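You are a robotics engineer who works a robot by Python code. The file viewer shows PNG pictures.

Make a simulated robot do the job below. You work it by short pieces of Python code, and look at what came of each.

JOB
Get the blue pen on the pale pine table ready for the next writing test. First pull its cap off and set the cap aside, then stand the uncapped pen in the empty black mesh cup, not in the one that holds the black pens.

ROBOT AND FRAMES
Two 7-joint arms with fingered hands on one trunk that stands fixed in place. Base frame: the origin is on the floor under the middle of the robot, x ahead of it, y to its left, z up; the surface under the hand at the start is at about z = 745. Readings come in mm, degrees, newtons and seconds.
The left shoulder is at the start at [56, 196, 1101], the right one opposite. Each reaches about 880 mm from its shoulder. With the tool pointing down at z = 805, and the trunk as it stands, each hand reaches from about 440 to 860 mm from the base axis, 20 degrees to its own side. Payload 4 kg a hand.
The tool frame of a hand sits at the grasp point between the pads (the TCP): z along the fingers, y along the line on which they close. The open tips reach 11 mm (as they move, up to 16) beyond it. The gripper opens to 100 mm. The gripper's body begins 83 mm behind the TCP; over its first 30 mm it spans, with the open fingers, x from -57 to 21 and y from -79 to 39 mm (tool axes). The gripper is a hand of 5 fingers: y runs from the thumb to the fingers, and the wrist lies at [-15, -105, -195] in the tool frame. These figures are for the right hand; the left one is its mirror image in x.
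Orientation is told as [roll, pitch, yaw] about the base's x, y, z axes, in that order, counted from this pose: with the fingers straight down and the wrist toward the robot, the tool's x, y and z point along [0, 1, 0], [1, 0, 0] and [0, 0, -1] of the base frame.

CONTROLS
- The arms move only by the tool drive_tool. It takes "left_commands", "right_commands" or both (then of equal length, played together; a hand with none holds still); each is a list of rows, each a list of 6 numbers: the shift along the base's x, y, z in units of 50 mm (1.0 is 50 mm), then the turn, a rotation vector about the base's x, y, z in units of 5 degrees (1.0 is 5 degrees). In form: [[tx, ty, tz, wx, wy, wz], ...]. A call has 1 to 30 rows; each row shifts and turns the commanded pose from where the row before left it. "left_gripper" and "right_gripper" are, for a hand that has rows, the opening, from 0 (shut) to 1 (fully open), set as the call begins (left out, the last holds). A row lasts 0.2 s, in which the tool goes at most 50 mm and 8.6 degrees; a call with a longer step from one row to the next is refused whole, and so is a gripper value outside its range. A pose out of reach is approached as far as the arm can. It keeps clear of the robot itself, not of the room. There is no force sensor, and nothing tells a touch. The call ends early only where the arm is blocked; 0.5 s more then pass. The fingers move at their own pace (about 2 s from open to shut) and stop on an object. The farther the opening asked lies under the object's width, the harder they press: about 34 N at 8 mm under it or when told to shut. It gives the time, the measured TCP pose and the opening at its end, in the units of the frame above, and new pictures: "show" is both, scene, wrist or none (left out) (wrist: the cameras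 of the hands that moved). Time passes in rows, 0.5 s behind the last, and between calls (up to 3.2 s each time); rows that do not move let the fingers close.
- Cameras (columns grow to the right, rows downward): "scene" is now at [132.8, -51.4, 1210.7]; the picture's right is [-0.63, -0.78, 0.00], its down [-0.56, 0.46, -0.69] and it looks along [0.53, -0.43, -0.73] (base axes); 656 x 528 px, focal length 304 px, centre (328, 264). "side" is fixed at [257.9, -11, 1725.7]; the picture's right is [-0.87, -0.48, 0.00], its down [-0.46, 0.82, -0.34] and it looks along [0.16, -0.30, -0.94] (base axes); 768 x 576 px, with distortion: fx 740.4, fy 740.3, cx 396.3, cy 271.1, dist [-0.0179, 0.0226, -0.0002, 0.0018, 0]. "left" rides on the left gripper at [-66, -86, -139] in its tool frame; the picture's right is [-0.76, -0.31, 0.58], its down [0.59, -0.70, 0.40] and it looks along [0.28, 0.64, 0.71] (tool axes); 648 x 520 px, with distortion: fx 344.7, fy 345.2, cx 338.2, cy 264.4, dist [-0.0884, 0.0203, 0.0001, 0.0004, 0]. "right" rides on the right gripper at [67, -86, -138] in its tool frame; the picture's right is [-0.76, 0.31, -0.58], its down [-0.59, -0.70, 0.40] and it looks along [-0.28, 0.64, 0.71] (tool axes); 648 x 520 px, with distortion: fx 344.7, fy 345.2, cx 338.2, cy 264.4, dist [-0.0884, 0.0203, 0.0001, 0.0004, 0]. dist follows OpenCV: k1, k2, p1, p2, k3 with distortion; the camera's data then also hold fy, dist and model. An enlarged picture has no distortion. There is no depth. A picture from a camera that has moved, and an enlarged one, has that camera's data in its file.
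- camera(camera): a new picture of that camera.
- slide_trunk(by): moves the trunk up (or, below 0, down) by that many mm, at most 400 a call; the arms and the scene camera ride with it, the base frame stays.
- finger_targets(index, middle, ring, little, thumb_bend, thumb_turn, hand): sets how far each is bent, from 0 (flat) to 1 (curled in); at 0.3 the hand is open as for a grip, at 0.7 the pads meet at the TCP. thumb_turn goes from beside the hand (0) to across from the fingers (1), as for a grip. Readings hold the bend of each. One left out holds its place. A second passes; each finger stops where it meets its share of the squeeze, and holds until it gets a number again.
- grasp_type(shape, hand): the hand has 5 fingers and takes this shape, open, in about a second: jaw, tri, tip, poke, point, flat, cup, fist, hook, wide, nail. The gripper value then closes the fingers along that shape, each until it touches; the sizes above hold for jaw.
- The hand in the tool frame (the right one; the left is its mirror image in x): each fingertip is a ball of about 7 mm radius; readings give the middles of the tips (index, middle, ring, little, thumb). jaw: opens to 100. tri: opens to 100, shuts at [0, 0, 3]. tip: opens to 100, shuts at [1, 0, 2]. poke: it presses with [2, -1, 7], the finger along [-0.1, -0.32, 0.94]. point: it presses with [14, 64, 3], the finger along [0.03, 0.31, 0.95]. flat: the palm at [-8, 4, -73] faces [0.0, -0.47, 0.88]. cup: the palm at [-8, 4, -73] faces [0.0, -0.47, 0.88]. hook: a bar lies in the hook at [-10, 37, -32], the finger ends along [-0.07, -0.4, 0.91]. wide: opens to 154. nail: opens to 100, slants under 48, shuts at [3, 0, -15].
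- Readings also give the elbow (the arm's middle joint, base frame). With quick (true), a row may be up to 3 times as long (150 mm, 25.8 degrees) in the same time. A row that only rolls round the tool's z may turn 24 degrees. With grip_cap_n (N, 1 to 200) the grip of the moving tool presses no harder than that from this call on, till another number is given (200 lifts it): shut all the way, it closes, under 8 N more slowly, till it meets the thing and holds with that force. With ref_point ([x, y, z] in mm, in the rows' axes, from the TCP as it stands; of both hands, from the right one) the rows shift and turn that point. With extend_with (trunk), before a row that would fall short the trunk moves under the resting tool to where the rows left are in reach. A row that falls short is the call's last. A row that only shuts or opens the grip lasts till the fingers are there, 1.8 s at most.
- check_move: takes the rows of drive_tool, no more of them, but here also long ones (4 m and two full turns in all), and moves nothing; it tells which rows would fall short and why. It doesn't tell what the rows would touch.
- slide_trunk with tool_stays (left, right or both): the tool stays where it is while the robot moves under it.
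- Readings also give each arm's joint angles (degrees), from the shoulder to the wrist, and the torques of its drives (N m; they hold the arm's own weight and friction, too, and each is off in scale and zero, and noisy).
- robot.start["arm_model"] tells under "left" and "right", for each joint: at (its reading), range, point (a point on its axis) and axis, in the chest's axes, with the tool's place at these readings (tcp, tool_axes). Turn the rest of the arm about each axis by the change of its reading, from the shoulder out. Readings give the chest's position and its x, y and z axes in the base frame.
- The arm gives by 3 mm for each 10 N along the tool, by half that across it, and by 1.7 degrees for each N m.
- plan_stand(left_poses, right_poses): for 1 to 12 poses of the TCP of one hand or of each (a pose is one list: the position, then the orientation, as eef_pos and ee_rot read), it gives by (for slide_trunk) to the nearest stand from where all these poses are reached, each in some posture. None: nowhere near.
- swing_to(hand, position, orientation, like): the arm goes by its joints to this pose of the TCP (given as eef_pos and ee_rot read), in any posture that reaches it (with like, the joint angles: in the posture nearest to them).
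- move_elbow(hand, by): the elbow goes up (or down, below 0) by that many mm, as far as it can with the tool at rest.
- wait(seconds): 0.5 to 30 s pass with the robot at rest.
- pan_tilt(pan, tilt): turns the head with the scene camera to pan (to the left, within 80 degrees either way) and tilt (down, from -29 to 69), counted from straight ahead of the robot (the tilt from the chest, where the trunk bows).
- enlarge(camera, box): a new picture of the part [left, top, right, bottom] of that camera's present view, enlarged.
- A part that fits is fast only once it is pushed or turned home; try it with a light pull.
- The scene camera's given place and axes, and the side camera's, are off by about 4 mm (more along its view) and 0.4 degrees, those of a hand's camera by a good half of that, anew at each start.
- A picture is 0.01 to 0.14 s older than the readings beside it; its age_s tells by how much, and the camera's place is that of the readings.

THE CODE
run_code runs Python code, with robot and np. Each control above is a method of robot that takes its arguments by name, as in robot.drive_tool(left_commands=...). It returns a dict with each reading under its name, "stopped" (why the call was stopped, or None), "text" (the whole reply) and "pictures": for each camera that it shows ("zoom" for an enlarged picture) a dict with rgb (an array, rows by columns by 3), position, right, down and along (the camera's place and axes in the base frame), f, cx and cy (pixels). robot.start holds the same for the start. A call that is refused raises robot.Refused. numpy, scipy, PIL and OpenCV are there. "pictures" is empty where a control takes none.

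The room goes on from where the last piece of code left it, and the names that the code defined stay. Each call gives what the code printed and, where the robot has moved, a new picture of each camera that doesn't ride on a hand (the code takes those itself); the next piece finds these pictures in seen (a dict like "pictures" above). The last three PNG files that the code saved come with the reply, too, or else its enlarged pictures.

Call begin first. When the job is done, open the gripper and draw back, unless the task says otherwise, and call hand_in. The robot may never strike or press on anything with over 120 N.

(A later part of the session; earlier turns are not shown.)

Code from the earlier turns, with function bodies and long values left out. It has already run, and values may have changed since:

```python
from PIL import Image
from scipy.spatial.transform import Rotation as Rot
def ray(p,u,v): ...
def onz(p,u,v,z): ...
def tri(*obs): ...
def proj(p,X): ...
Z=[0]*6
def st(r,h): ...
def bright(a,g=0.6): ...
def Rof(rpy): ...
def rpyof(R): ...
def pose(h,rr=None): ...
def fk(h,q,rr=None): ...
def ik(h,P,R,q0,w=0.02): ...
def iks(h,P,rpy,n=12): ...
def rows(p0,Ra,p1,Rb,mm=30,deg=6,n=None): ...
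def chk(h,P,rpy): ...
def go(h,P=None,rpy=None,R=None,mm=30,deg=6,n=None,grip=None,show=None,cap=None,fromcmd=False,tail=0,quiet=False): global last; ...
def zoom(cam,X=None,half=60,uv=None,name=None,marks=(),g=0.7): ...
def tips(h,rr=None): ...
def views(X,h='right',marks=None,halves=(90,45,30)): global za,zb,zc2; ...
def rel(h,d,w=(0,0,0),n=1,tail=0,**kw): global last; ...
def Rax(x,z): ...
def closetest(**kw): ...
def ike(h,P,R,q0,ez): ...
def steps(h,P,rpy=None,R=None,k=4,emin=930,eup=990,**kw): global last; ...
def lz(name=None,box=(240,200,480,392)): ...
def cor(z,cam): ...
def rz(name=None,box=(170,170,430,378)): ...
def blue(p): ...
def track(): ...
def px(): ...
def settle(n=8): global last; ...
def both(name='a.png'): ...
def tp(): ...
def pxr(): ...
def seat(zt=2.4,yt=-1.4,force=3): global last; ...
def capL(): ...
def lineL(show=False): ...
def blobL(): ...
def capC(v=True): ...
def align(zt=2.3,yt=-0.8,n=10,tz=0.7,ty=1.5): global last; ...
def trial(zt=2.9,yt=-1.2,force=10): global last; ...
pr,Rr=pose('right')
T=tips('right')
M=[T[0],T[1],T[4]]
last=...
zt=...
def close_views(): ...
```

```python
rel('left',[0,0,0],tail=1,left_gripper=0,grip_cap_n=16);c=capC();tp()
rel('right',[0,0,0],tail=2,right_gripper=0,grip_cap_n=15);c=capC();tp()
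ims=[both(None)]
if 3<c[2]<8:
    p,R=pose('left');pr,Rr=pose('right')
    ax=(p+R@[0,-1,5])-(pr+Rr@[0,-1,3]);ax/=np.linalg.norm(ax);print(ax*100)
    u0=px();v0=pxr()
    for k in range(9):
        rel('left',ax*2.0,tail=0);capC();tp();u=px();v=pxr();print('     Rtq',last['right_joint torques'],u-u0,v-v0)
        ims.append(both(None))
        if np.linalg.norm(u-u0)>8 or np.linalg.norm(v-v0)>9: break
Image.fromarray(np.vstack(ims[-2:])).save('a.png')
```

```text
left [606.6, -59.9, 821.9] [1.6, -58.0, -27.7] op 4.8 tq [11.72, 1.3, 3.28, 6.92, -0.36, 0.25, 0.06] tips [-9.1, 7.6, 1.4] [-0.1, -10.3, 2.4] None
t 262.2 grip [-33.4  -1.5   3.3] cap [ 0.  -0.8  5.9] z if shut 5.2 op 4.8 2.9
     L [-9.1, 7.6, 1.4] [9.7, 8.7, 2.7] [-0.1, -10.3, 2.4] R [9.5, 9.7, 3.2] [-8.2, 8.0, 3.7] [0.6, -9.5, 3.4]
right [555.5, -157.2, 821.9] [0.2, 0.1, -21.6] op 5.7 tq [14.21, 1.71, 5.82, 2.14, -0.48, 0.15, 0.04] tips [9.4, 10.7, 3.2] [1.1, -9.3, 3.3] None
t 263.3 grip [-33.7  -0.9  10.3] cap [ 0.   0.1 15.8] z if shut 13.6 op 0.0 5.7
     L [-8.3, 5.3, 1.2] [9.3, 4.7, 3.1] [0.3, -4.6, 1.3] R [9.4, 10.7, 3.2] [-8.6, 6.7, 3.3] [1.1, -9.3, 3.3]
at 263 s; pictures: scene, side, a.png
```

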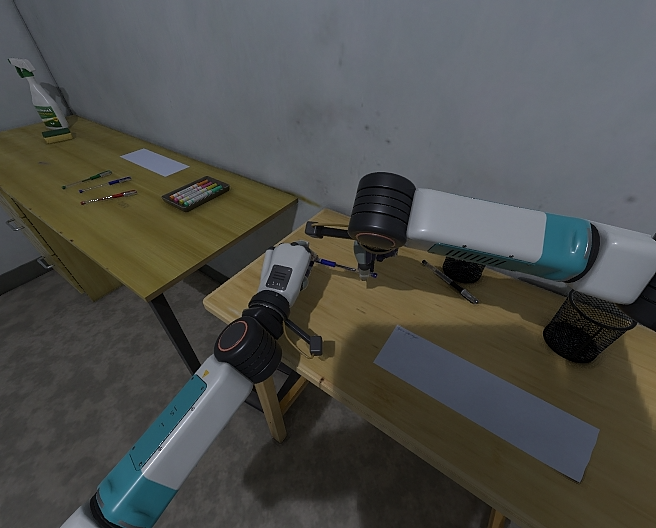

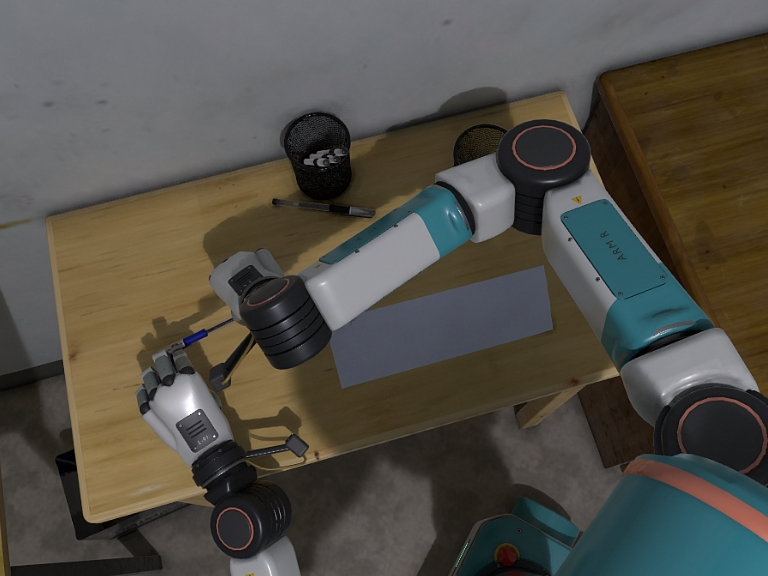

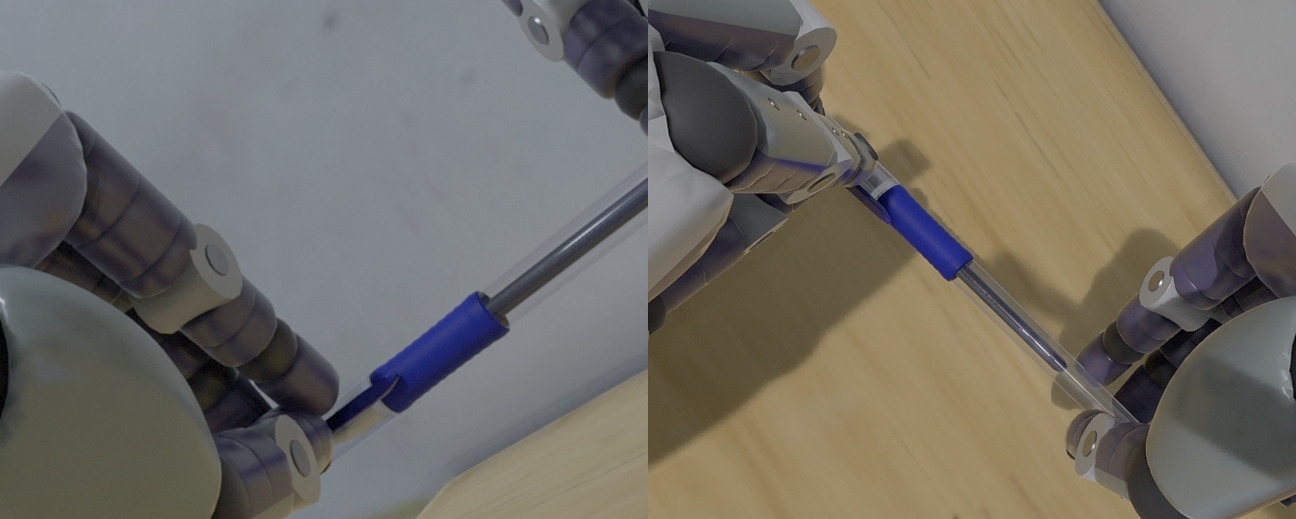

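```python
rel('left',[0,0,0],tail=0,left_gripper=0.17,grip_cap_n=8)
rel('right',[0,0,0],tail=1,right_gripper=0,grip_cap_n=12)
last=robot.wait(seconds=3)
zt=4.9;good=False
for k in range(5):
    print('--- trial',zt)
    c=trial(zt=zt,yt=-1.2,force=12)
    if c is None: continue
    if 4.0<=c[2]<=5.7: print('good');good=True;break
    zt+=0.3 if c[2]<4.0 else -0.3
close_views()
```

```text
left [606.7, -59.9, 822.0] [1.6, -58.0, -27.7] op 16.7 tq [11.07, 0.69, 3.36, 6.65, -0.38, 0.35, 0.16] tips [-9.0, 15.4, 3.6] [0.0, -17.4, 2.8] None
right [555.4, -157.1, 822.0] [0.2, 0.3, -21.5] op 3.0 tq [13.99, 2.83, 5.73, 2.14, -0.58, 0.08, 0.09] tips [7.9, 8.4, 3.2] [-1.1, -10.9, 2.8] None
--- trial 4.9
t 269.5 grip [-33.6  -4.2  -1.8] cap [ 0.  -4.7 -1.5] z if shut 4.2 op 16.5 3.0
t 270.2 grip [-32.2  -2.2   5.4] cap [ 0.  -2.9  5.8] z if shut 8.7 op 16.5 2.8
t 270.9 grip [-32.3  -4.3   5.4] cap [ 0.  -5.7  6.2] z if shut 13.8 op 16.5 2.8
t 271.6 grip [-32.    0.7   6.6] cap [ 0.  -0.   8.3] z if shut 6.5 op 16.5 2.8
t 272.3 grip [-32.7   1.    0.5] cap [0.  0.4 1.3] z if shut -1.3 op 16.5 2.8
t 273.0 grip [-33.6  -0.4   4.5] cap [ 0.  -1.4  6.1] z if shut 6.3 op 16.5 2.8
t 273.8 grip [-33.8   0.2   5.8] cap [ 0.  -0.5  8. ] z if shut 6.9 op 16.5 3.2
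t 274.5 grip [-34.3   0.    3.8] cap [ 0.  -0.2  5.5] z if shut 3.9 op 16.5 3.6
left [603.1, -57.3, 819.9] [1.5, -57.9, -27.5] op 6.0 tq [10.95, 0.45, 3.74, 6.67, -0.39, 0.27, 0.12] tips [-8.1, 8.3, 2.7] [-0.5, -11.4, 1.8] None
t 276.0 grip [-34.3  -0.2   1.6] cap [ 0.  -0.6  2.4] z if shut 1.4 op 6.0 3.3
     L [-8.1, 8.3, 2.7] [8.3, 8.2, 3.2] [-0.5, -11.4, 1.8] R [8.4, 9.5, 2.7] [-9.0, 8.1, 3.9] [-0.5, -10.0, 2.6]
t 276.7 grip [-34.4  -0.2   1.7] cap [ 0.  -0.5  2.5] z if shut 1.4 op 5.7 3.3
     L [-8.4, 8.8, 2.6] [8.3, 8.2, 3.2] [-0.4, -11.1, 1.8] R [8.4, 9.5, 2.7] [-9.0, 8.1, 3.9] [-0.5, -10.0, 2.6]
t 277.4 grip [-34.5  -0.2   1.5] cap [ 0.  -0.6  2.2] z if shut 1.3 op 5.7 3.3
     L [-8.4, 8.8, 2.6] [8.3, 8.2, 3.2] [-0.4, -11.1, 1.8] R [8.4, 9.5, 2.7] [-9.0, 8.1, 3.9] [-0.5, -10.0, 2.6]
t 278.1 grip [-34.6  -0.3   1.4] cap [ 0.  -0.7  2.1] z if shut 1.3 op 5.4 3.3
     L [-8.4, 8.8, 2.6] [8.3, 8.2, 3.2] [-0.4, -11.1, 1.8] R [8.4, 9.5, 2.7] [-9.0, 8.1, 3.9] [-0.5, -10.0, 2.6]
seat dz -0.2866603955345597 tips apart 19.6
--- trial 5.2
t 280.6 grip [-34.7  -0.6   1.4] cap [ 0.  -1.2  2.1] z if shut 2.1 op 17.6 3.3
t 281.3 grip [-34.2   0.1   3.4] cap [ 0.  -0.4  4.4] z if shut 3.0 op 17.6 3.3
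t 282.2 grip [-33.5  -1.3   3.5] cap [ 0.  -2.1  4.1] z if shut 5.5 op 17.8 3.3
t 282.9 grip [-31.8   0.6   4.7] cap [0.  0.1 5.4] z if shut 3.3 op 17.8 3.3
t 283.6 grip [-31.8   0.4   4.8] cap [ 0.  -0.1  5.6] z if shut 3.7 op 17.8 3.3
t 284.3 grip [-31.7  -0.8   7. ] cap [ 0.  -1.1  8.9] z if shut 8.7 op 17.8 2.7
t 285.1 grip [-33.6  -0.1   4.8] cap [ 0.  -0.1  6.6] z if shut 4.8 op 17.8 2.6
t 285.8 grip [-34.   -1.7   1.2] cap [ 0.  -1.6  2.7] z if shut 3.3 op 17.8 2.6
t 286.5 grip [-34.2   0.    1.2] cap [0.  0.1 2.3] z if shut 0.2 op 17.8 2.6
t 287.2 grip [-31.5  -0.7   4.4] cap [ 0.  -0.6  5.3] z if shut 4.4 op 17.8 2.6
left [601.0, -59.0, 822.4] [1.7, -58.0, -27.6] op 9.5 tq [10.93, 0.72, 3.53, 6.93, -0.4, 0.35, 0.17] tips [-8.6, 8.5, 3.3] [0.3, -11.2, 2.7] None
t 288.3 grip [-31.5   0.8   5.5] cap [-0.   1.4  6.9] z if shut 2.5 op 9.5 2.6
     L [-8.6, 8.5, 3.3] [9.7, 10.0, 3.2] [0.3, -11.2, 2.7] R [8.4, 9.5, 2.7] [-10.5, 8.3, 4.1] [-0.5, -9.7, 3.6]
t 289.0 grip [-31.4   0.4   5.5] cap [0.  0.8 6.8] z if shut 3.4 op 9.8 1.7
     L [-7.7, 8.5, 1.6] [9.2, 8.5, 3.4] [0.3, -11.2, 2.7] R [8.4, 9.5, 2.7] [-9.6, 6.9, 4.2] [0.3, -11.1, 2.2]
t 289.7 grip [-31.3   0.3   5.4] cap [0.  0.7 6.8] z if shut 3.5 op 9.8 1.7
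     L [-7.7, 8.5, 1.6] [9.2, 8.5, 3.4] [0.3, -11.2, 2.7] R [8.4, 9.5, 2.7] [-9.6, 6.9, 4.2] [0.3, -11.1, 2.2]
t 290.4 grip [-33.7  -0.8   6.1] cap [ 0.  -1.   8.2] z if shut 7.9 op 9.5 1.7
     L [-7.7, 8.5, 1.6] [9.2, 8.5, 3.4] [0.3, -11.2, 2.7] R [8.4, 9.5, 2.7] [-9.6, 6.9, 4.2] [0.3, -11.1, 2.2]
seat dz 5.551788932237594 tips apart 19.7
--- trial 4.9
t 292.9 grip [-34.   -1.5   0.4] cap [ 0. -2. -0.] z if shut 1.3 op 16.8 2.3
t 293.8 grip [-32.4  -3.2   0. ] cap [ 0.  -4.6 -2.1] z if shut 3.5 op 10.6 2.2
t 295.3 grip [-33.2  -1.9   3.2] cap [ 0.  -3.4 -0.1] z if shut 3.5 op 11.0 1.5
t 296.1 grip [-33.8  -1.3   3.8] cap [ 0.  -2.5 -0.9] z if shut 1.4 op 16.9 1.6
t 297.1 grip [-35.6  -0.7   5.2] cap [ 0.  -2.4 -1.1] z if shut 1.0 op 14.8 2.6
t 297.9 grip [-36.6  -2.    6.6] cap [ 0.  -5.4 -1.6] z if shut 5.8 op 13.7 2.0
t 298.7 grip [-33.   -0.9  10. ] cap [ 0.  -4.   1.6] z if shut 6.5 op 14.5 3.0
t 299.5 grip [-35.5  -0.    9.1] cap [ 0.  -4.1 -0.8] z if shut 4.4 op 14.9 3.0
t 300.3 grip [-33.3   1.6  11.7] cap [ 0.  -2.3  1.2] z if shut 3.2 op 14.1 2.2
t 301.3 grip [-27.5  14.9  54. ] cap [ 0.  16.3 60.6] z if shut 26.7 op 15.3 5.2
t 302.2 grip [-31.    3.8   8. ] cap [ 0.   4.8 11.8] z if shut 2.1 op 17.2 2.9
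t 303.3 grip [-31.3  -4.7  -2.2] cap [-0.  -4.6 -0.3] z if shut 5.2 op 17.2 7.2
t 303.9 grip [-32.1  -4.   -2.5] cap [ 0.  -4.3 -2. ] z if shut 3.0 op 17.2 7.2
--- trial 4.9
t 305.2 grip [-31.8  -4.3  -3.1] cap [ 0.  -4.6 -2.8] z if shut 2.7 op 17.2 7.2
t 306.0 grip [-32.2  -3.2  -5.6] cap [ 0.  -4.6 -8.7] z if shut -3.1 op 17.2 5.7
t 306.7 grip [-33.5  -1.1   5. ] cap [ 0.  -3.   1.9] z if shut 5.0 op 17.2 4.6
t 307.4 grip [-31.9  -1.8   5.2] cap [-0.  -3.6  1.9] z if shut 6.0 op 17.2 7.1
t 308.1 grip [-34.    1.3   8.1] cap [ 0.  -0.6  4.7] z if shut 3.6 op 17.2 7.0
left [588.2, -51.3, 824.3] [1.6, -58.0, -27.5] op 2.7 tq [10.44, 1.01, 3.65, 6.86, -0.38, 0.46, 0.11] tips [-8.1, 7.3, 2.3] [0.0, -11.9, 3.1] None
t 309.2 grip [-33.1   0.6  12. ] cap [ 0.  -1.5 10.4] z if shut 10.9 op 2.7 3.3
     L [-8.1, 7.3, 2.3] [8.5, 7.7, 3.7] [0.0, -11.9, 3.1] R [9.6, 9.4, 3.0] [-6.3, 7.7, 2.7] [-0.3, -10.1, 2.5]
t 309.9 grip [-33.5   2.9  21.5] cap [ 0.   1.8 24.2] z if shut 18.9 op 5.2 3.5
     L [-7.9, 5.1, 0.8] [9.2, 5.9, 2.7] [0.7, -6.1, 1.5] R [9.5, 9.8, 2.5] [-10.1, 6.9, 3.3] [0.7, -10.4, 2.6]
t 310.6 grip [-32.9   2.4  20. ] cap [ 0.   1.1 21.9] z if shut 17.8 op 1.2 3.5
     L [-7.6, 3.8, 0.7] [8.1, 4.4, 1.6] [-0.6, -3.2, 0.7] R [9.5, 9.8, 2.5] [-7.9, 6.9, 2.9] [0.7, -10.4, 2.6]
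t 311.3 grip [-33.1   1.9  19.2] cap [ 0.   0.4 20.7] z if shut 17.9 op 1.2 3.7
     L [-7.6, 3.8, 0.7] [8.1, 4.4, 1.6] [-0.6, -3.2, 0.7] R [9.5, 9.8, 2.5] [-7.9, 6.9, 2.9] [0.7, -10.4, 2.6]
seat dz 19.794178627718033 tips apart 7.3
--- trial 4.6000000000000005
t 313.6 grip [-33.1   2.1  19.6] cap [ 0.   0.7 21.3] z if shut 17.9 op 16.5 3.7
t 314.7 grip [-31.4   1.3   6.6] cap [0.  0.  7.6] z if shut 5.6 op 16.5 3.5
t 315.3 grip [-31.6   0.8   5.3] cap [ 0.  -0.4  6.8] z if shut 5.5 op 16.5 3.5
t 316.4 grip [-32.6  -3.7   5.6] cap [ 0. -6.  8.] z if shut 15.8 op 16.5 3.6
t 317.1 grip [-32.8   1.4   1.5] cap [ 0.  -0.   3.3] z if shut 1.5 op 16.5 3.4
t 317.8 grip [-31.3   2.7   3.3] cap [0.  1.7 5.4] z if shut 0.8 op 16.5 3.4
t 318.5 grip [-31.5  -0.3   1.3] cap [-0.  -1.8  2.8] z if shut 3.7 op 16.5 3.4
t 319.4 grip [-30.9   0.1   2. ] cap [ 0.  -1.2  3. ] z if shut 2.9 op 16.5 3.4
t 320.1 grip [-33.3  -0.9   2.1] cap [ 0.  -3.1  3.4] z if shut 6.4 op 16.5 3.4
t 320.8 grip [-33.2   1.7   5.5] cap [0.  0.4 7.2] z if shut 4.7 op 16.5 3.4
t 321.5 grip [-34.3   0.8   2.4] cap [ 0.  -1.2  3.8] z if shut 3.8 op 16.5 3.4
t 322.2 grip [-31.7   1.4  -0.5] cap [ 0.   0.1 -0.6] z if shut -2.6 op 16.5 2.4
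t 323.1 grip [-33.1  -1.1   1.7] cap [ 0.  -2.5  1.1] z if shut 3.2 op 16.5 2.7
at 323 s; pictures: scene, side, b.png, s.png, a.png
```

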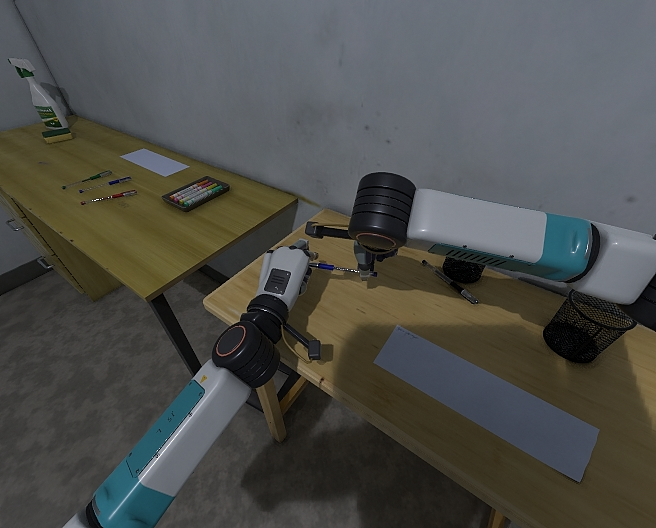

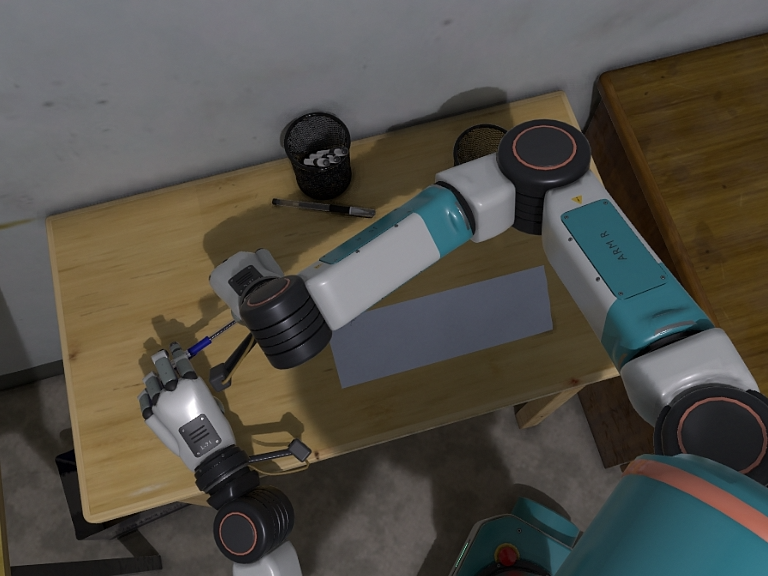

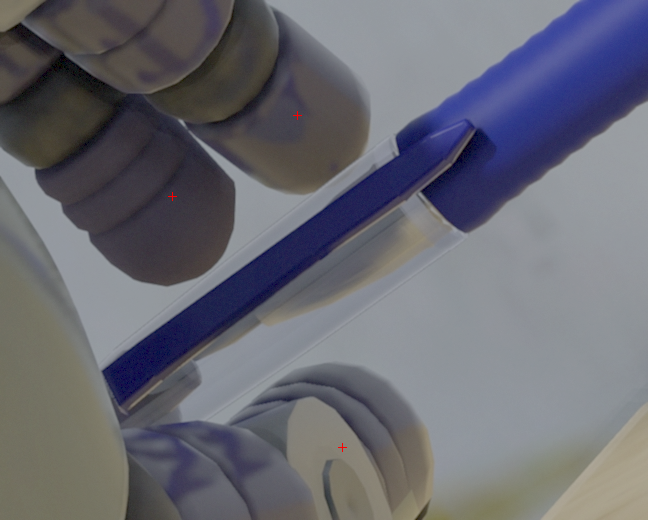

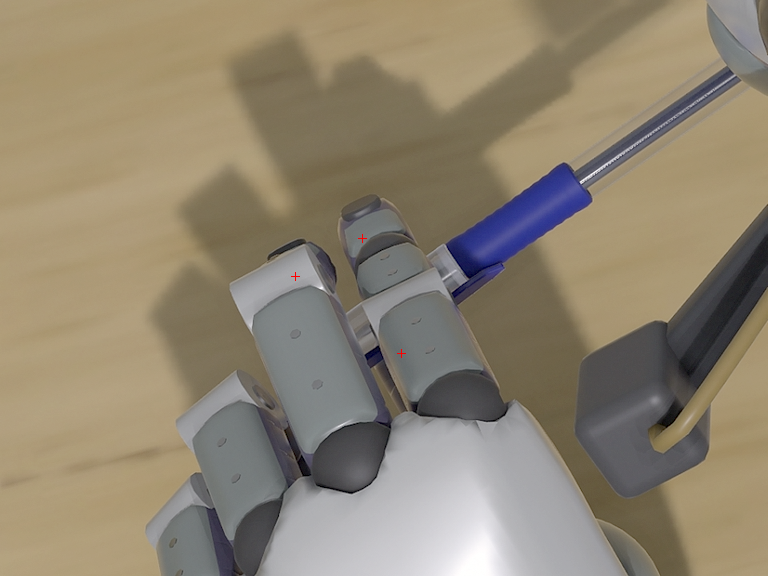

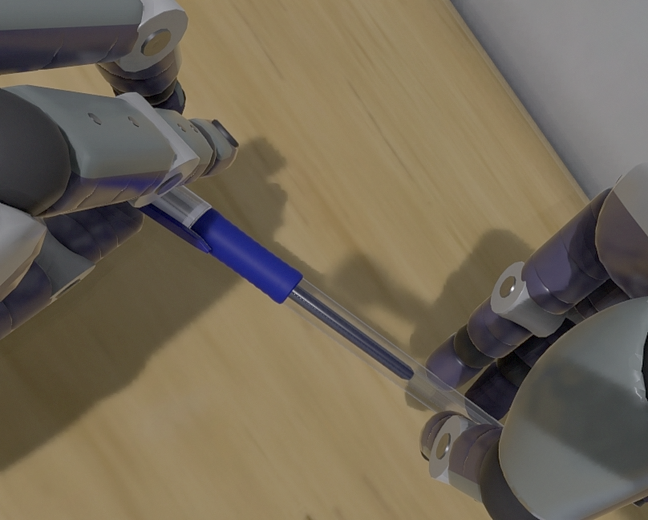

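```python
p,R=pose('left')
rel('left',R@[0,0,-30],n=3,left_gripper=0.22)
rel('right',[0,0,0],tail=0,right_gripper=0,grip_cap_n=8)
pr,Rr=pose('right');T=tips('right');M=[T[0],T[1],T[4]]
zb=zoom('left',pr+Rr@[5,0,0],half=56,name='b.png',marks=M,g=0.6)
go('left',[600,90,900],R=R,quiet=True)
last=robot.grasp_type(shape='hook',hand='left');st(last,'left')
for g in (0.6,0.3,0.0):
    last=robot.drive_tool(left_commands=[Z,Z],left_gripper=g,grip_cap_n=10);st(last,'left')
last=robot.wait(seconds=1);st(last,'left');tp()
p,R=pose('left')
lz('a.png',box=(100,120,420,376))
zoom('right',p+R@[0,0,-50],half=100,name='c.png',g=0.6);
```

```text
left [575.6, -47.1, 834.6] [1.6, -58.1, -27.7] op 20.9 tq [10.44, 2.29, 3.34, 6.81, -0.35, 0.36, 0.11] tips [-7.9, 18.3, 3.4] [0.1, -19.2, 2.9] None
right [555.4, -157.0, 822.0] [0.2, 0.1, -21.5] op 2.6 tq [14.0, 2.36, 5.64, 2.05, -0.59, 0.12, 0.09] tips [8.1, 8.6, 3.3] [1.1, -11.4, 3.0] None
left t 328.1 pos [601.3, 93.3, 901.8] rot [1.6, -58.0, -27.6] open 39.8 stopped None
   tips [[-8.8, 43.8, -8.9], [11.3, 47.7, -1.8], [28.9, 42.0, -8.5], [47.4, 31.2, -22.7], [-49.1, 47.8, -41.1]] bend [0.45, 0.39, 0.44, 0.56, 0.74, 0.17]
left t 329.4 pos [601.3, 93.2, 901.8] rot [1.6, -58.0, -27.6] open 23.9 stopped None
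   tips [[-6.5, 16.3, -16.1], [10.5, 19.6, -11.2], [27.0, 13.7, -14.7], [44.8, 9.2, -28.1], [-45.4, 49.4, -40.4]] bend [0.73, 0.69, 0.72, 0.75, 0.73, 0.13]
left t 330.5 pos [601.3, 93.2, 901.8] rot [1.6, -58.0, -27.6] open 12.1 stopped None
   tips [[-7.0, 4.6, -24.9], [10.3, 4.5, -20.2], [26.2, 1.2, -26.2], [44.1, -2.3, -36.8], [-49.8, 48.4, -39.7]] bend [0.83, 0.8, 0.81, 0.84, 0.7, 0.13]
left t 331.8 pos [601.3, 93.3, 901.9] rot [1.6, -58.0, -27.6] open 3.6 stopped None
   tips [[-6.5, -7.1, -37.5], [9.3, -7.0, -33.3], [26.5, -10.1, -37.9], [42.6, -10.4, -45.6], [-43.1, 50.8, -41.6]] bend [0.93, 0.9, 0.9, 0.92, 0.75, 0.13]
left t 332.8 pos [601.3, 93.2, 901.8] rot [1.6, -58.0, -27.6] open 1.0 stopped None
   tips [[-6.7, -9.1, -41.2], [10.4, -10.1, -40.3], [25.4, -11.6, -43.3], [42.0, -9.6, -48.5], [-39.3, 52.0, -41.1]] bend [0.96, 0.95, 0.93, 0.93, 0.75, 0.13]
     L [-6.7, -9.1, -41.2] [10.4, -10.1, -40.3] [-39.3, 52.0, -41.1] R [8.1, 8.6, 3.3] [-8.9, 8.5, 3.7] [0.0, -11.3, 2.9]
at 333 s; pictures: scene, side, b.png, a.png, c.png
```

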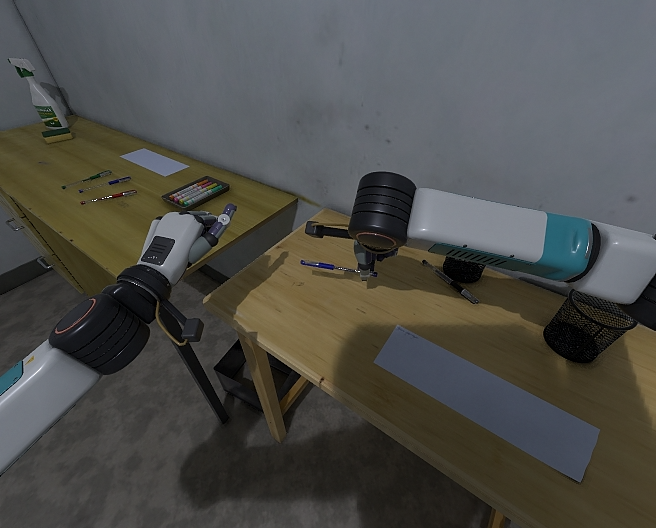

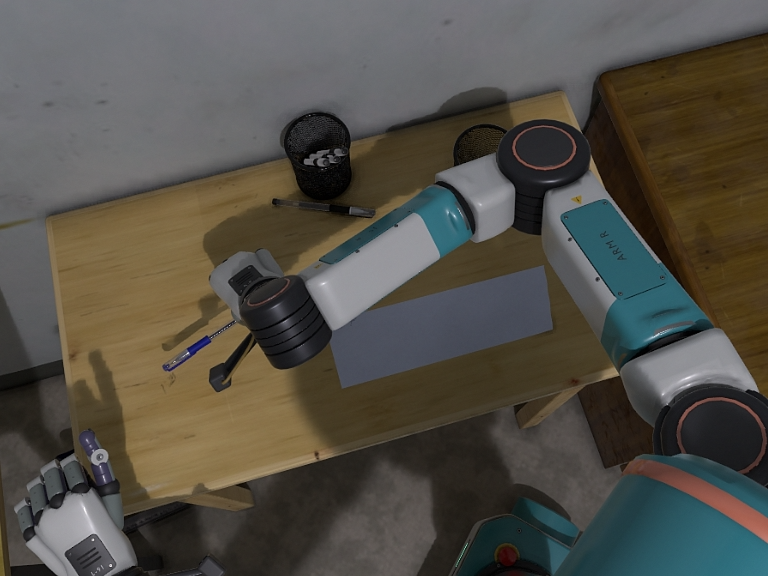

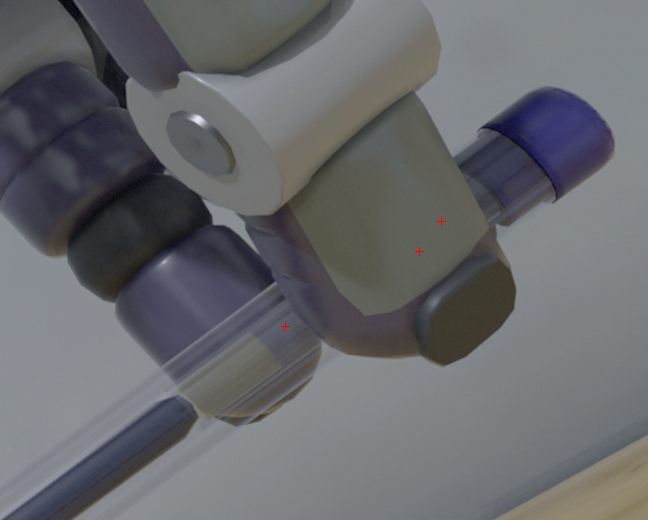

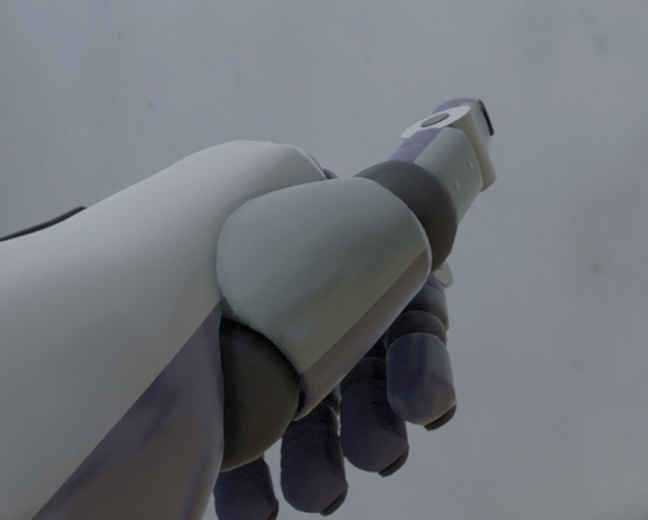

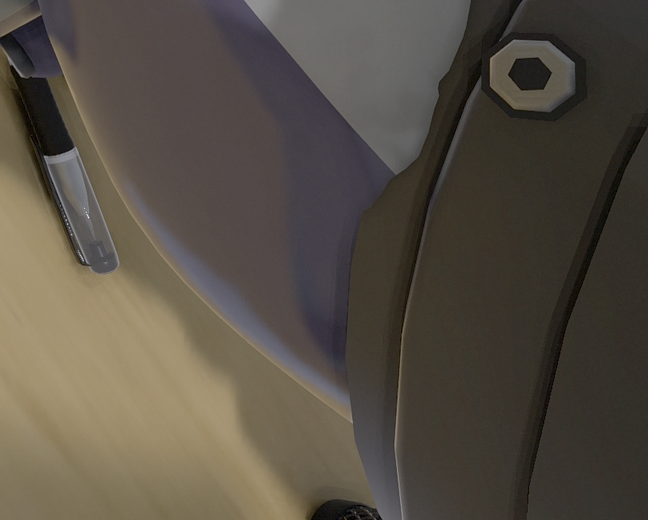

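```python
last=robot.grasp_type(shape='tri',hand='left')
ok=steps('left',[640,60,860],[0,10,-21.5],k=3,emin=900,eup=960,grip=0.22)
pr,Rr=pose('right')
a0=np.array([np.sin(np.radians(21.5)),np.cos(np.radians(21.5)),0]);f0=np.array([a0[1],-a0[0],0])
Rtilt=Rot.from_rotvec(-np.radians(5.5)*f0).as_matrix()
Rr2=Rtilt@Rof([0,-20,-21.5]);print(Rr2[:,0]*100,rpyof(Rr2))
ok=steps('right',[556,-157,785],R=Rr2,k=2,deg=3,mm=8,emin=960,eup=1010)
tp();print(pxr())
pr,Rr=pose('right')
zc2=zoom('scene',pr+Rr@[60,0,10],half=55,name='c.png',g=0.6)
zb=zoom('left',pr+Rr@[60,0,10],half=120,name='b.png',g=0.6)
za=rz('a.png',box=(70,100,430,388))
```

```text
left [613.5, 81.9, 885.7] [-0.4, -35.2, -24.4] op 35.4 q [54.7, 47.8, -58.5, 116.5, 13.7, -43.4, 53.8] elbow [253.0, 431.6, 944.6] None
left [626.3, 69.9, 875.7] [-0.4, -12.8, -23.2] op 21.0 q [70.4, 40.0, -65.0, 105.2, 41.8, -61.5, 40.7] elbow [310.4, 393.7, 987.0] None
left [640.2, 60.4, 859.3] [0.2, 10.1, -21.6] op 21.0 q [79.3, 26.9, -67.8, 83.4, 58.9, -78.1, 30.0] elbow [363.9, 328.2, 1016.9] None
[36.5 92.6 -9.6] [ -5.9 -19.9 -19.5]
right [554.7, -157.0, 802.7] [-2.6, -9.8, -20.7] op 2.4 q [69.4, 42.7, -79.1, 117.0, 21.6, -95.2, 89.2] elbow [303.4, -408.5, 978.0] None
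right [557.7, -156.3, 786.8] [-5.9, -19.8, -19.5] op 2.4 q [68.3, 40.7, -86.3, 117.0, 7.6, -97.6, 92.9] elbow [304.9, -395.8, 967.3] None
     L [-9.0, 18.4, 4.1] [9.0, 17.7, 2.7] [0.0, -19.4, 2.8] R [8.1, 8.6, 3.3] [-8.9, 8.5, 3.7] [0.0, -11.3, 2.9]
[197.7 238.6]
at 340 s; pictures: scene, side, c.png, b.png, a.png
```

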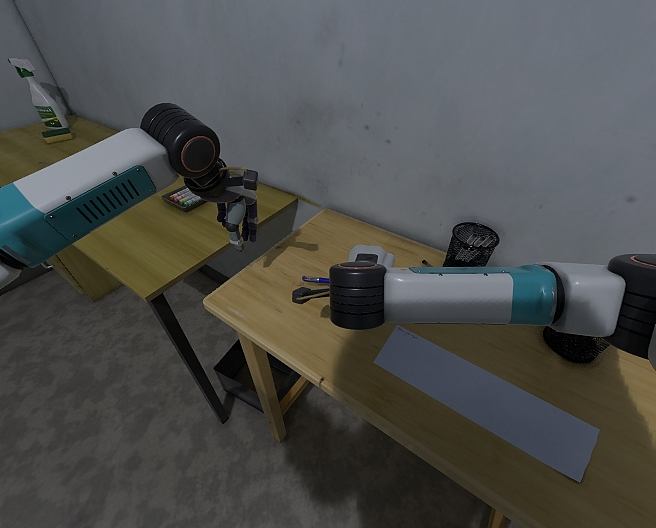

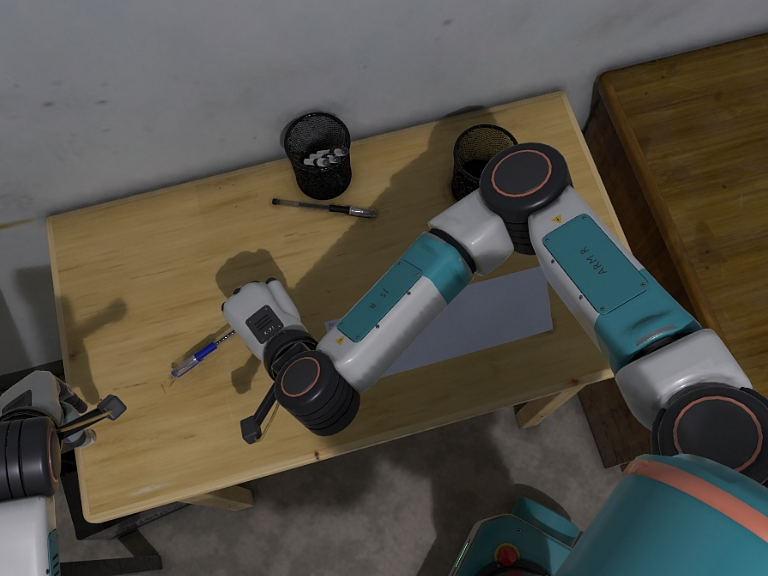

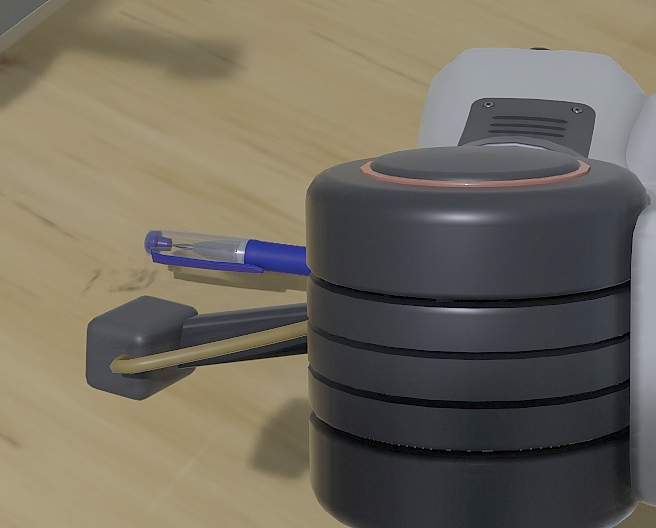

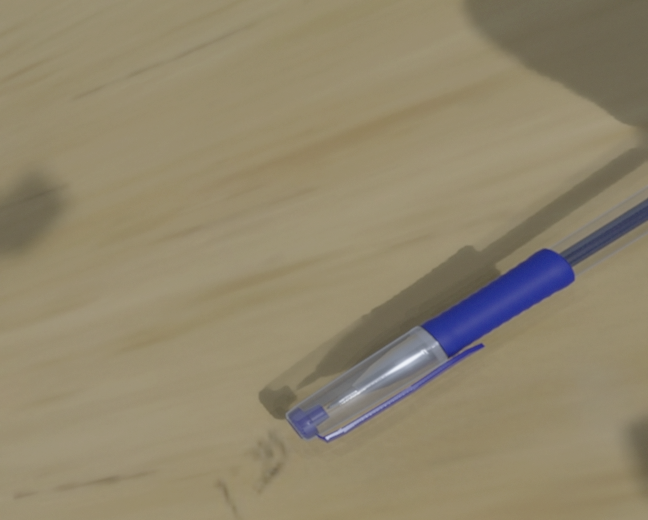

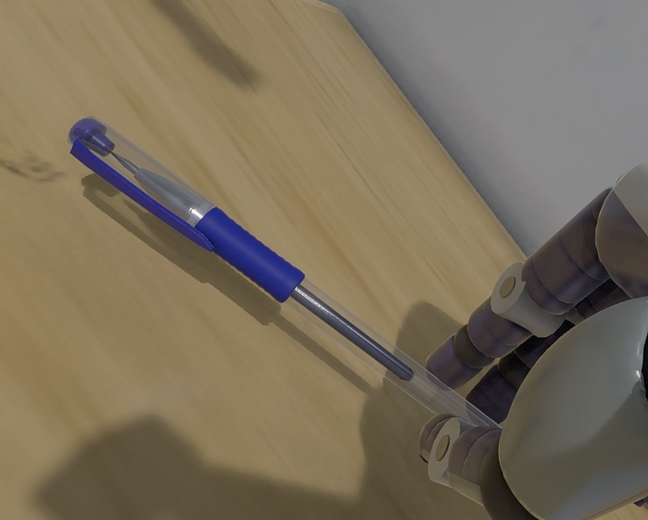

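```python
for n,a_,b_,c_ in [('captip',(80,127),(297,425),(148,242)),('capmouth',(205,219),(434,339),(247,253)),('gripend',(293,287),(563,266),None)]:
    X,e=tri((za,a_[0]+9,a_[1]-2),(zb,b_[0]+4,b_[1]+2));print(n,X,e,Rr.T@(X-pr))
    if c_: print('    ',tri((za,a_[0]+9,a_[1]-2),(zb,b_[0]+4,b_[1]+2),(cor(zc2,'scene'),*c_)))
last=robot.move_elbow(hand='right',by=30)
rel('right',[0,0,-15],n=3,tail=1);print(pxr(),last['right_elbow'])
for k in range(3):
    rel('right',[0,0,-2.5],tail=1);print(pxr())
za=rz('a.png',box=(70,100,430,388))
pr,Rr=pose('right')
zb=zoom('left',pr+Rr@[80,0,0],half=120,name='b.png',g=0.6)
```

```text
captip [613.4 -42.9 768.7] [1.3, 1.3] [127.1   7.7   9. ]
     (array([613.3, -42.6, 768.5]), [1.7, 1.0, 0.8])
capmouth [598.2 -75.6 772.8] [1.6, 1.6] [90.9  5.8  7.7]
     (array([598. , -75.4, 772.4]), [1.9, 1.4, 0.7])
gripend [ 584.4 -100.5  776.6] [1.8, 1.8] [62.4  2.7  5.5]
right [557.0, -158.7, 770.6] [-5.8, -19.9, -19.5] op 2.4 tq [13.6, 1.37, 5.61, 1.85, -0.8, -0.15, 0.06] tips [9.0, 8.6, 3.0] [0.0, -11.3, 2.9] None
[195.2 242.5] [313.5, -393.9, 991.6]
right [557.6, -157.4, 767.5] [-5.8, -19.9, -19.5] op 2.4 tq [13.43, 1.44, 5.09, 2.22, -0.77, -0.22, 0.07] tips [9.0, 8.6, 3.0] [0.0, -11.3, 2.9] None
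[195.3 242.5]
right [557.0, -157.6, 764.2] [-5.8, -19.9, -19.5] op 2.7 tq [13.34, 1.62, 5.36, 2.13, -0.83, -0.25, 0.17] tips [9.1, 9.0, 3.0] [0.0, -11.3, 2.9] None
[198.5 239.1]
right [559.6, -158.7, 762.0] [-5.7, -19.9, -19.5] op 2.7 tq [13.11, 1.12, 5.24, 2.29, -0.81, -0.18, 0.05] tips [9.1, 9.0, 3.0] [0.0, -11.3, 2.9] None
[199.8 237. ]
at 344 s; pictures: scene, side, a.png, b.png
```

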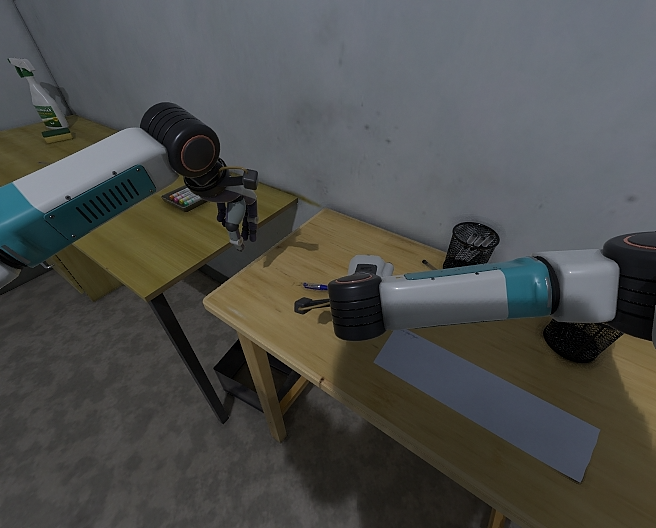

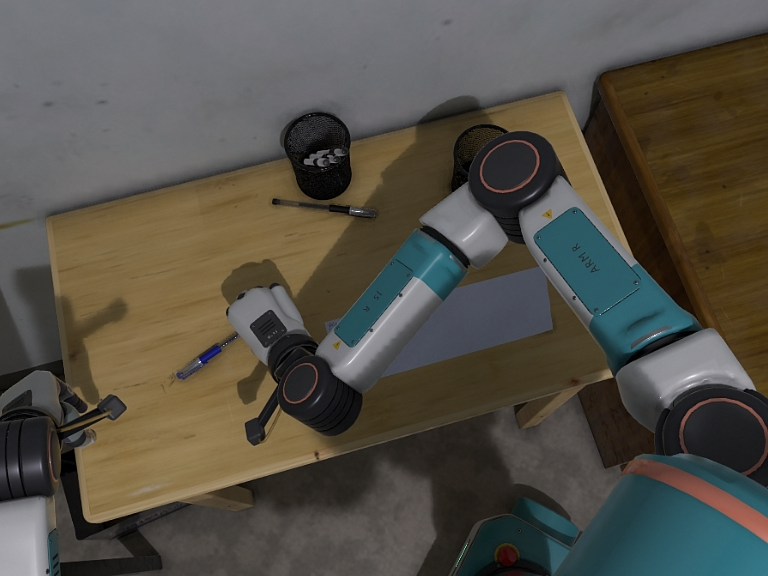

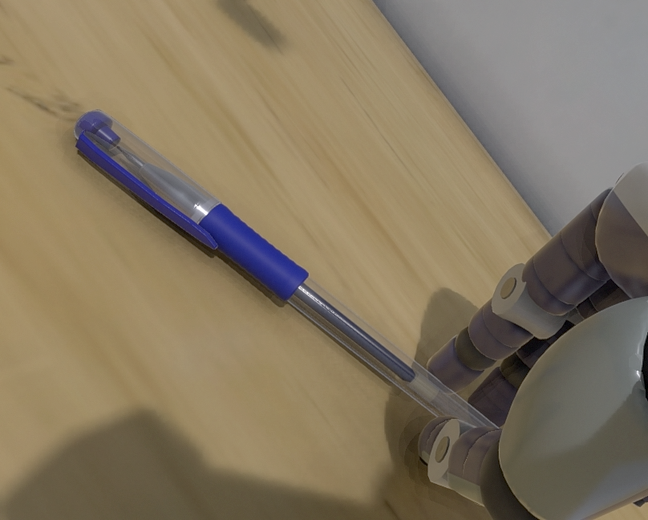

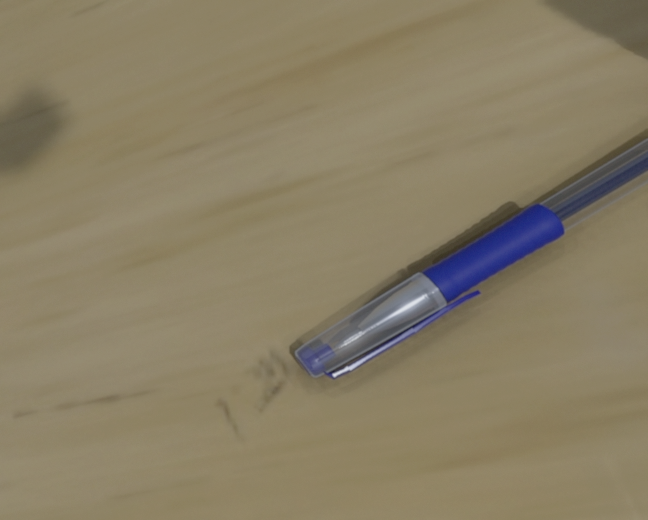

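```python
Ct=onz(zb,305+4,362+2,750.5);Cm=onz(zb,434+4,286+2,753);Ge=onz(zb,553+4,219+2,755);print(Ct,Cm,Ge)
print(tri((za,87+9,122-2),(zb,305+4,362+2)),tri((za,209+9,216-2),(zb,434+4,286+2)),tri((za,297+9,286-2),(zb,553+4,219+2)))
a=Ct-Ge;a[2]=0;a/=np.linalg.norm(a);yaw=np.degrees(np.arctan2(a[1],a[0]))-90;print(yaw)
Rl=Rof([0,10,yaw]);Cc=Ct-a*16
tg=Cc+[0,0,35]
ok=steps('left',tg+a*40+[0,0,25],R=Rl,k=1,emin=900,eup=960,mm=20)
ok=steps('left',tg,R=Rl,k=1,emin=900,eup=960,mm=10)
p,R=pose('left');TL=tips('left');M=[TL[0],TL[1],TL[4]]
za=zoom('right',Cc,half=120,name='a.png',marks=M,g=0.7)
zb=zoom('left',Cc-a*15,half=120,name='b.png',marks=M,g=0.6)
zc2=zoom('scene',Cc+[0,0,60],half=90,name='c.png',g=0.6)
```

```text
[612.8 -42.3 750.5] [597.5 -74.2 753. ] [584.4 -99.8 755. ]
(array([613.8, -44.3, 746.9]), [1.1, 1.1]) (array([597.9, -76.5, 750.5]), [1.3, 1.3]) (array([ 584.4, -102. ,  753.6]), [1.3, 1.3])
-26.278626518073253
left [624.1, -21.3, 810.5] [0.1, 10.1, -26.0] op 21.0 q [76.6, 17.9, -72.1, 80.0, 54.5, -74.4, 32.7] elbow [373.1, 276.7, 993.6] None
left [604.9, -56.7, 785.7] [0.1, 10.3, -26.5] op 21.0 q [75.1, 14.5, -74.9, 80.0, 51.6, -73.2, 36.9] elbow [373.7, 253.7, 983.0] None
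at 347 s; pictures: scene, side, a.png, b.png, c.png
```

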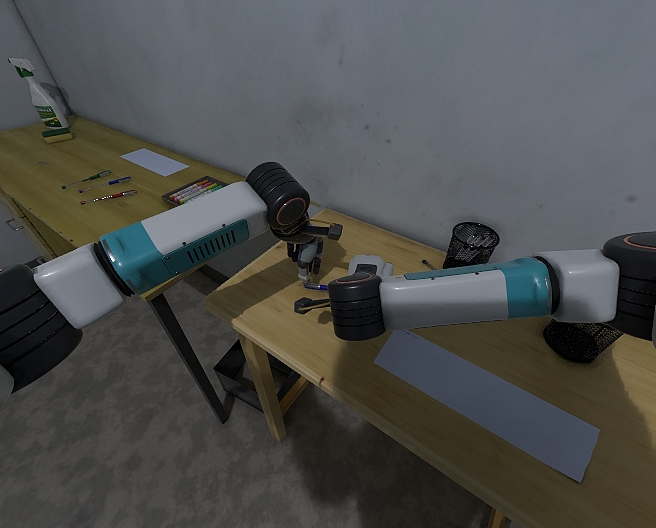

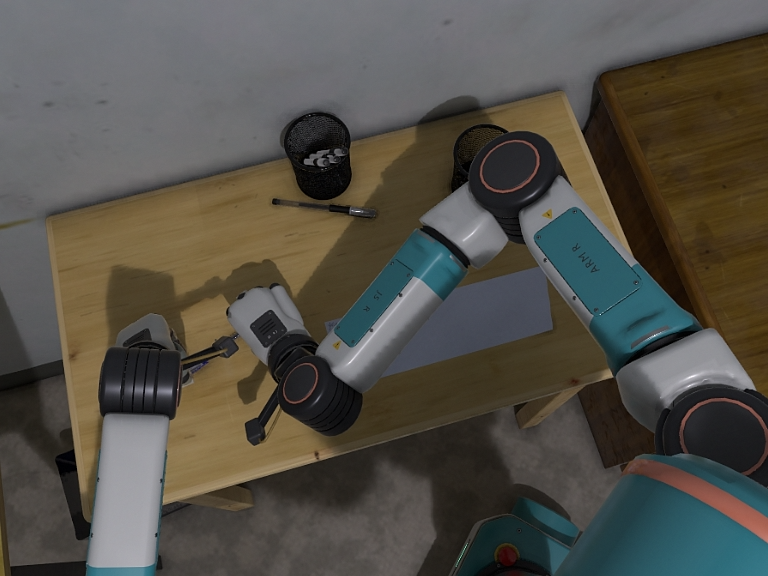

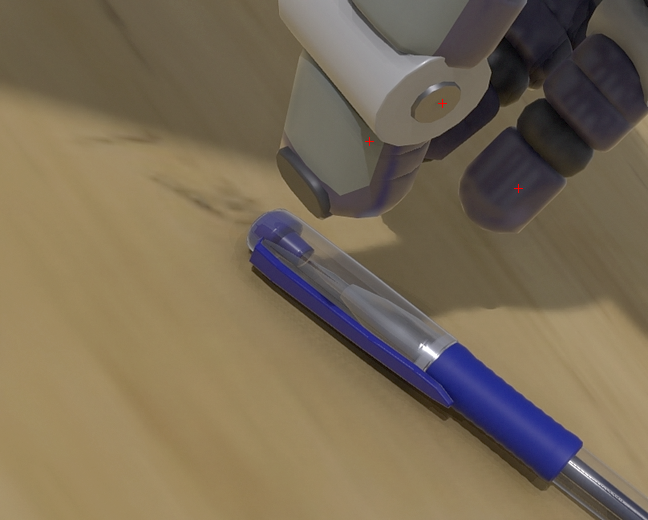

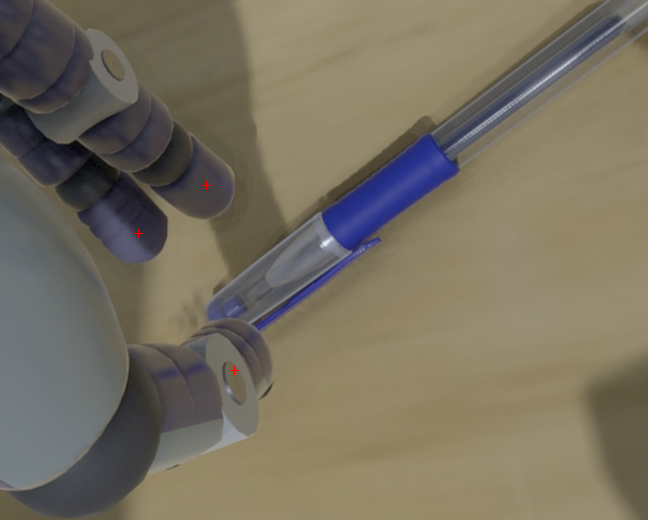

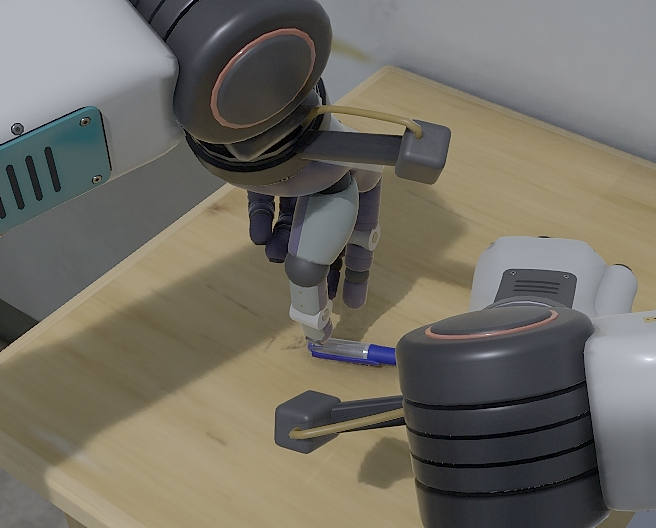

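```python
Ct=onz(zb,215+3,311+2,750.5);Cm=onz(zb,336+3,231+2,752.5);Ge=onz(zb,445+3,152+2,754.5);print(Ct,Cm,Ge)
print([R.T@(x-p) for x in (Ct,Cm,Ge)])
print(tri((za,441+12,361-2),(zb,336+3,231+2)))
Cc=Cm+(Ct-Cm)/np.linalg.norm(Ct-Cm)*20;print(Cc)
go('left',Cc-R@[0,-1,17],R=R,mm=6,tail=1)
p,R=pose('left');TL=tips('left');M=[TL[0],TL[1],TL[4]];print(R.T@(Cc-p),last['left_joint torques'])
za=zoom('right',Cc,half=90,name='a.png',marks=M,g=0.7)
zb=zoom('left',Cc-a*10,half=90,name='b.png',marks=M,g=0.6)
```

```text
[613.2 -46.3 750.5] [596.9 -76.8 752.5] [ 584.3 -102.6  754.5]
[array([13. ,  9.1, 34.2]), array([-21.6,   7.7,  32.3]), array([-50.4,   7.6,  30.2])]
(array([597. , -77.1, 751.6]), [0.5, 0.5])
[606.3 -59.2 751.3]
left t 348.4 pos [609.7, -60.8, 769.5] rot [0.1, 10.3, -26.5] open 21.0 stopped None
   tips [[-9.0, 18.4, 4.1], [9.0, 17.7, 2.7], [23.4, -16.8, -40.5], [34.0, -16.1, -48.2], [0.0, -19.4, 2.8]] bend [0.6, 0.61, 0.94, 0.95, 0.62, 1.0]
   q [73.9, 13.1, -75.3, 77.2, 50.6, -71.2, 36.0] elbow [374.2, 246.4, 975.3]
[-0.1 -0.5 18.5] [18.12, 1.23, 7.56, 2.84, -0.48, 0.27, 0.2]
at 348 s; pictures: scene, side, a.png, b.png
```

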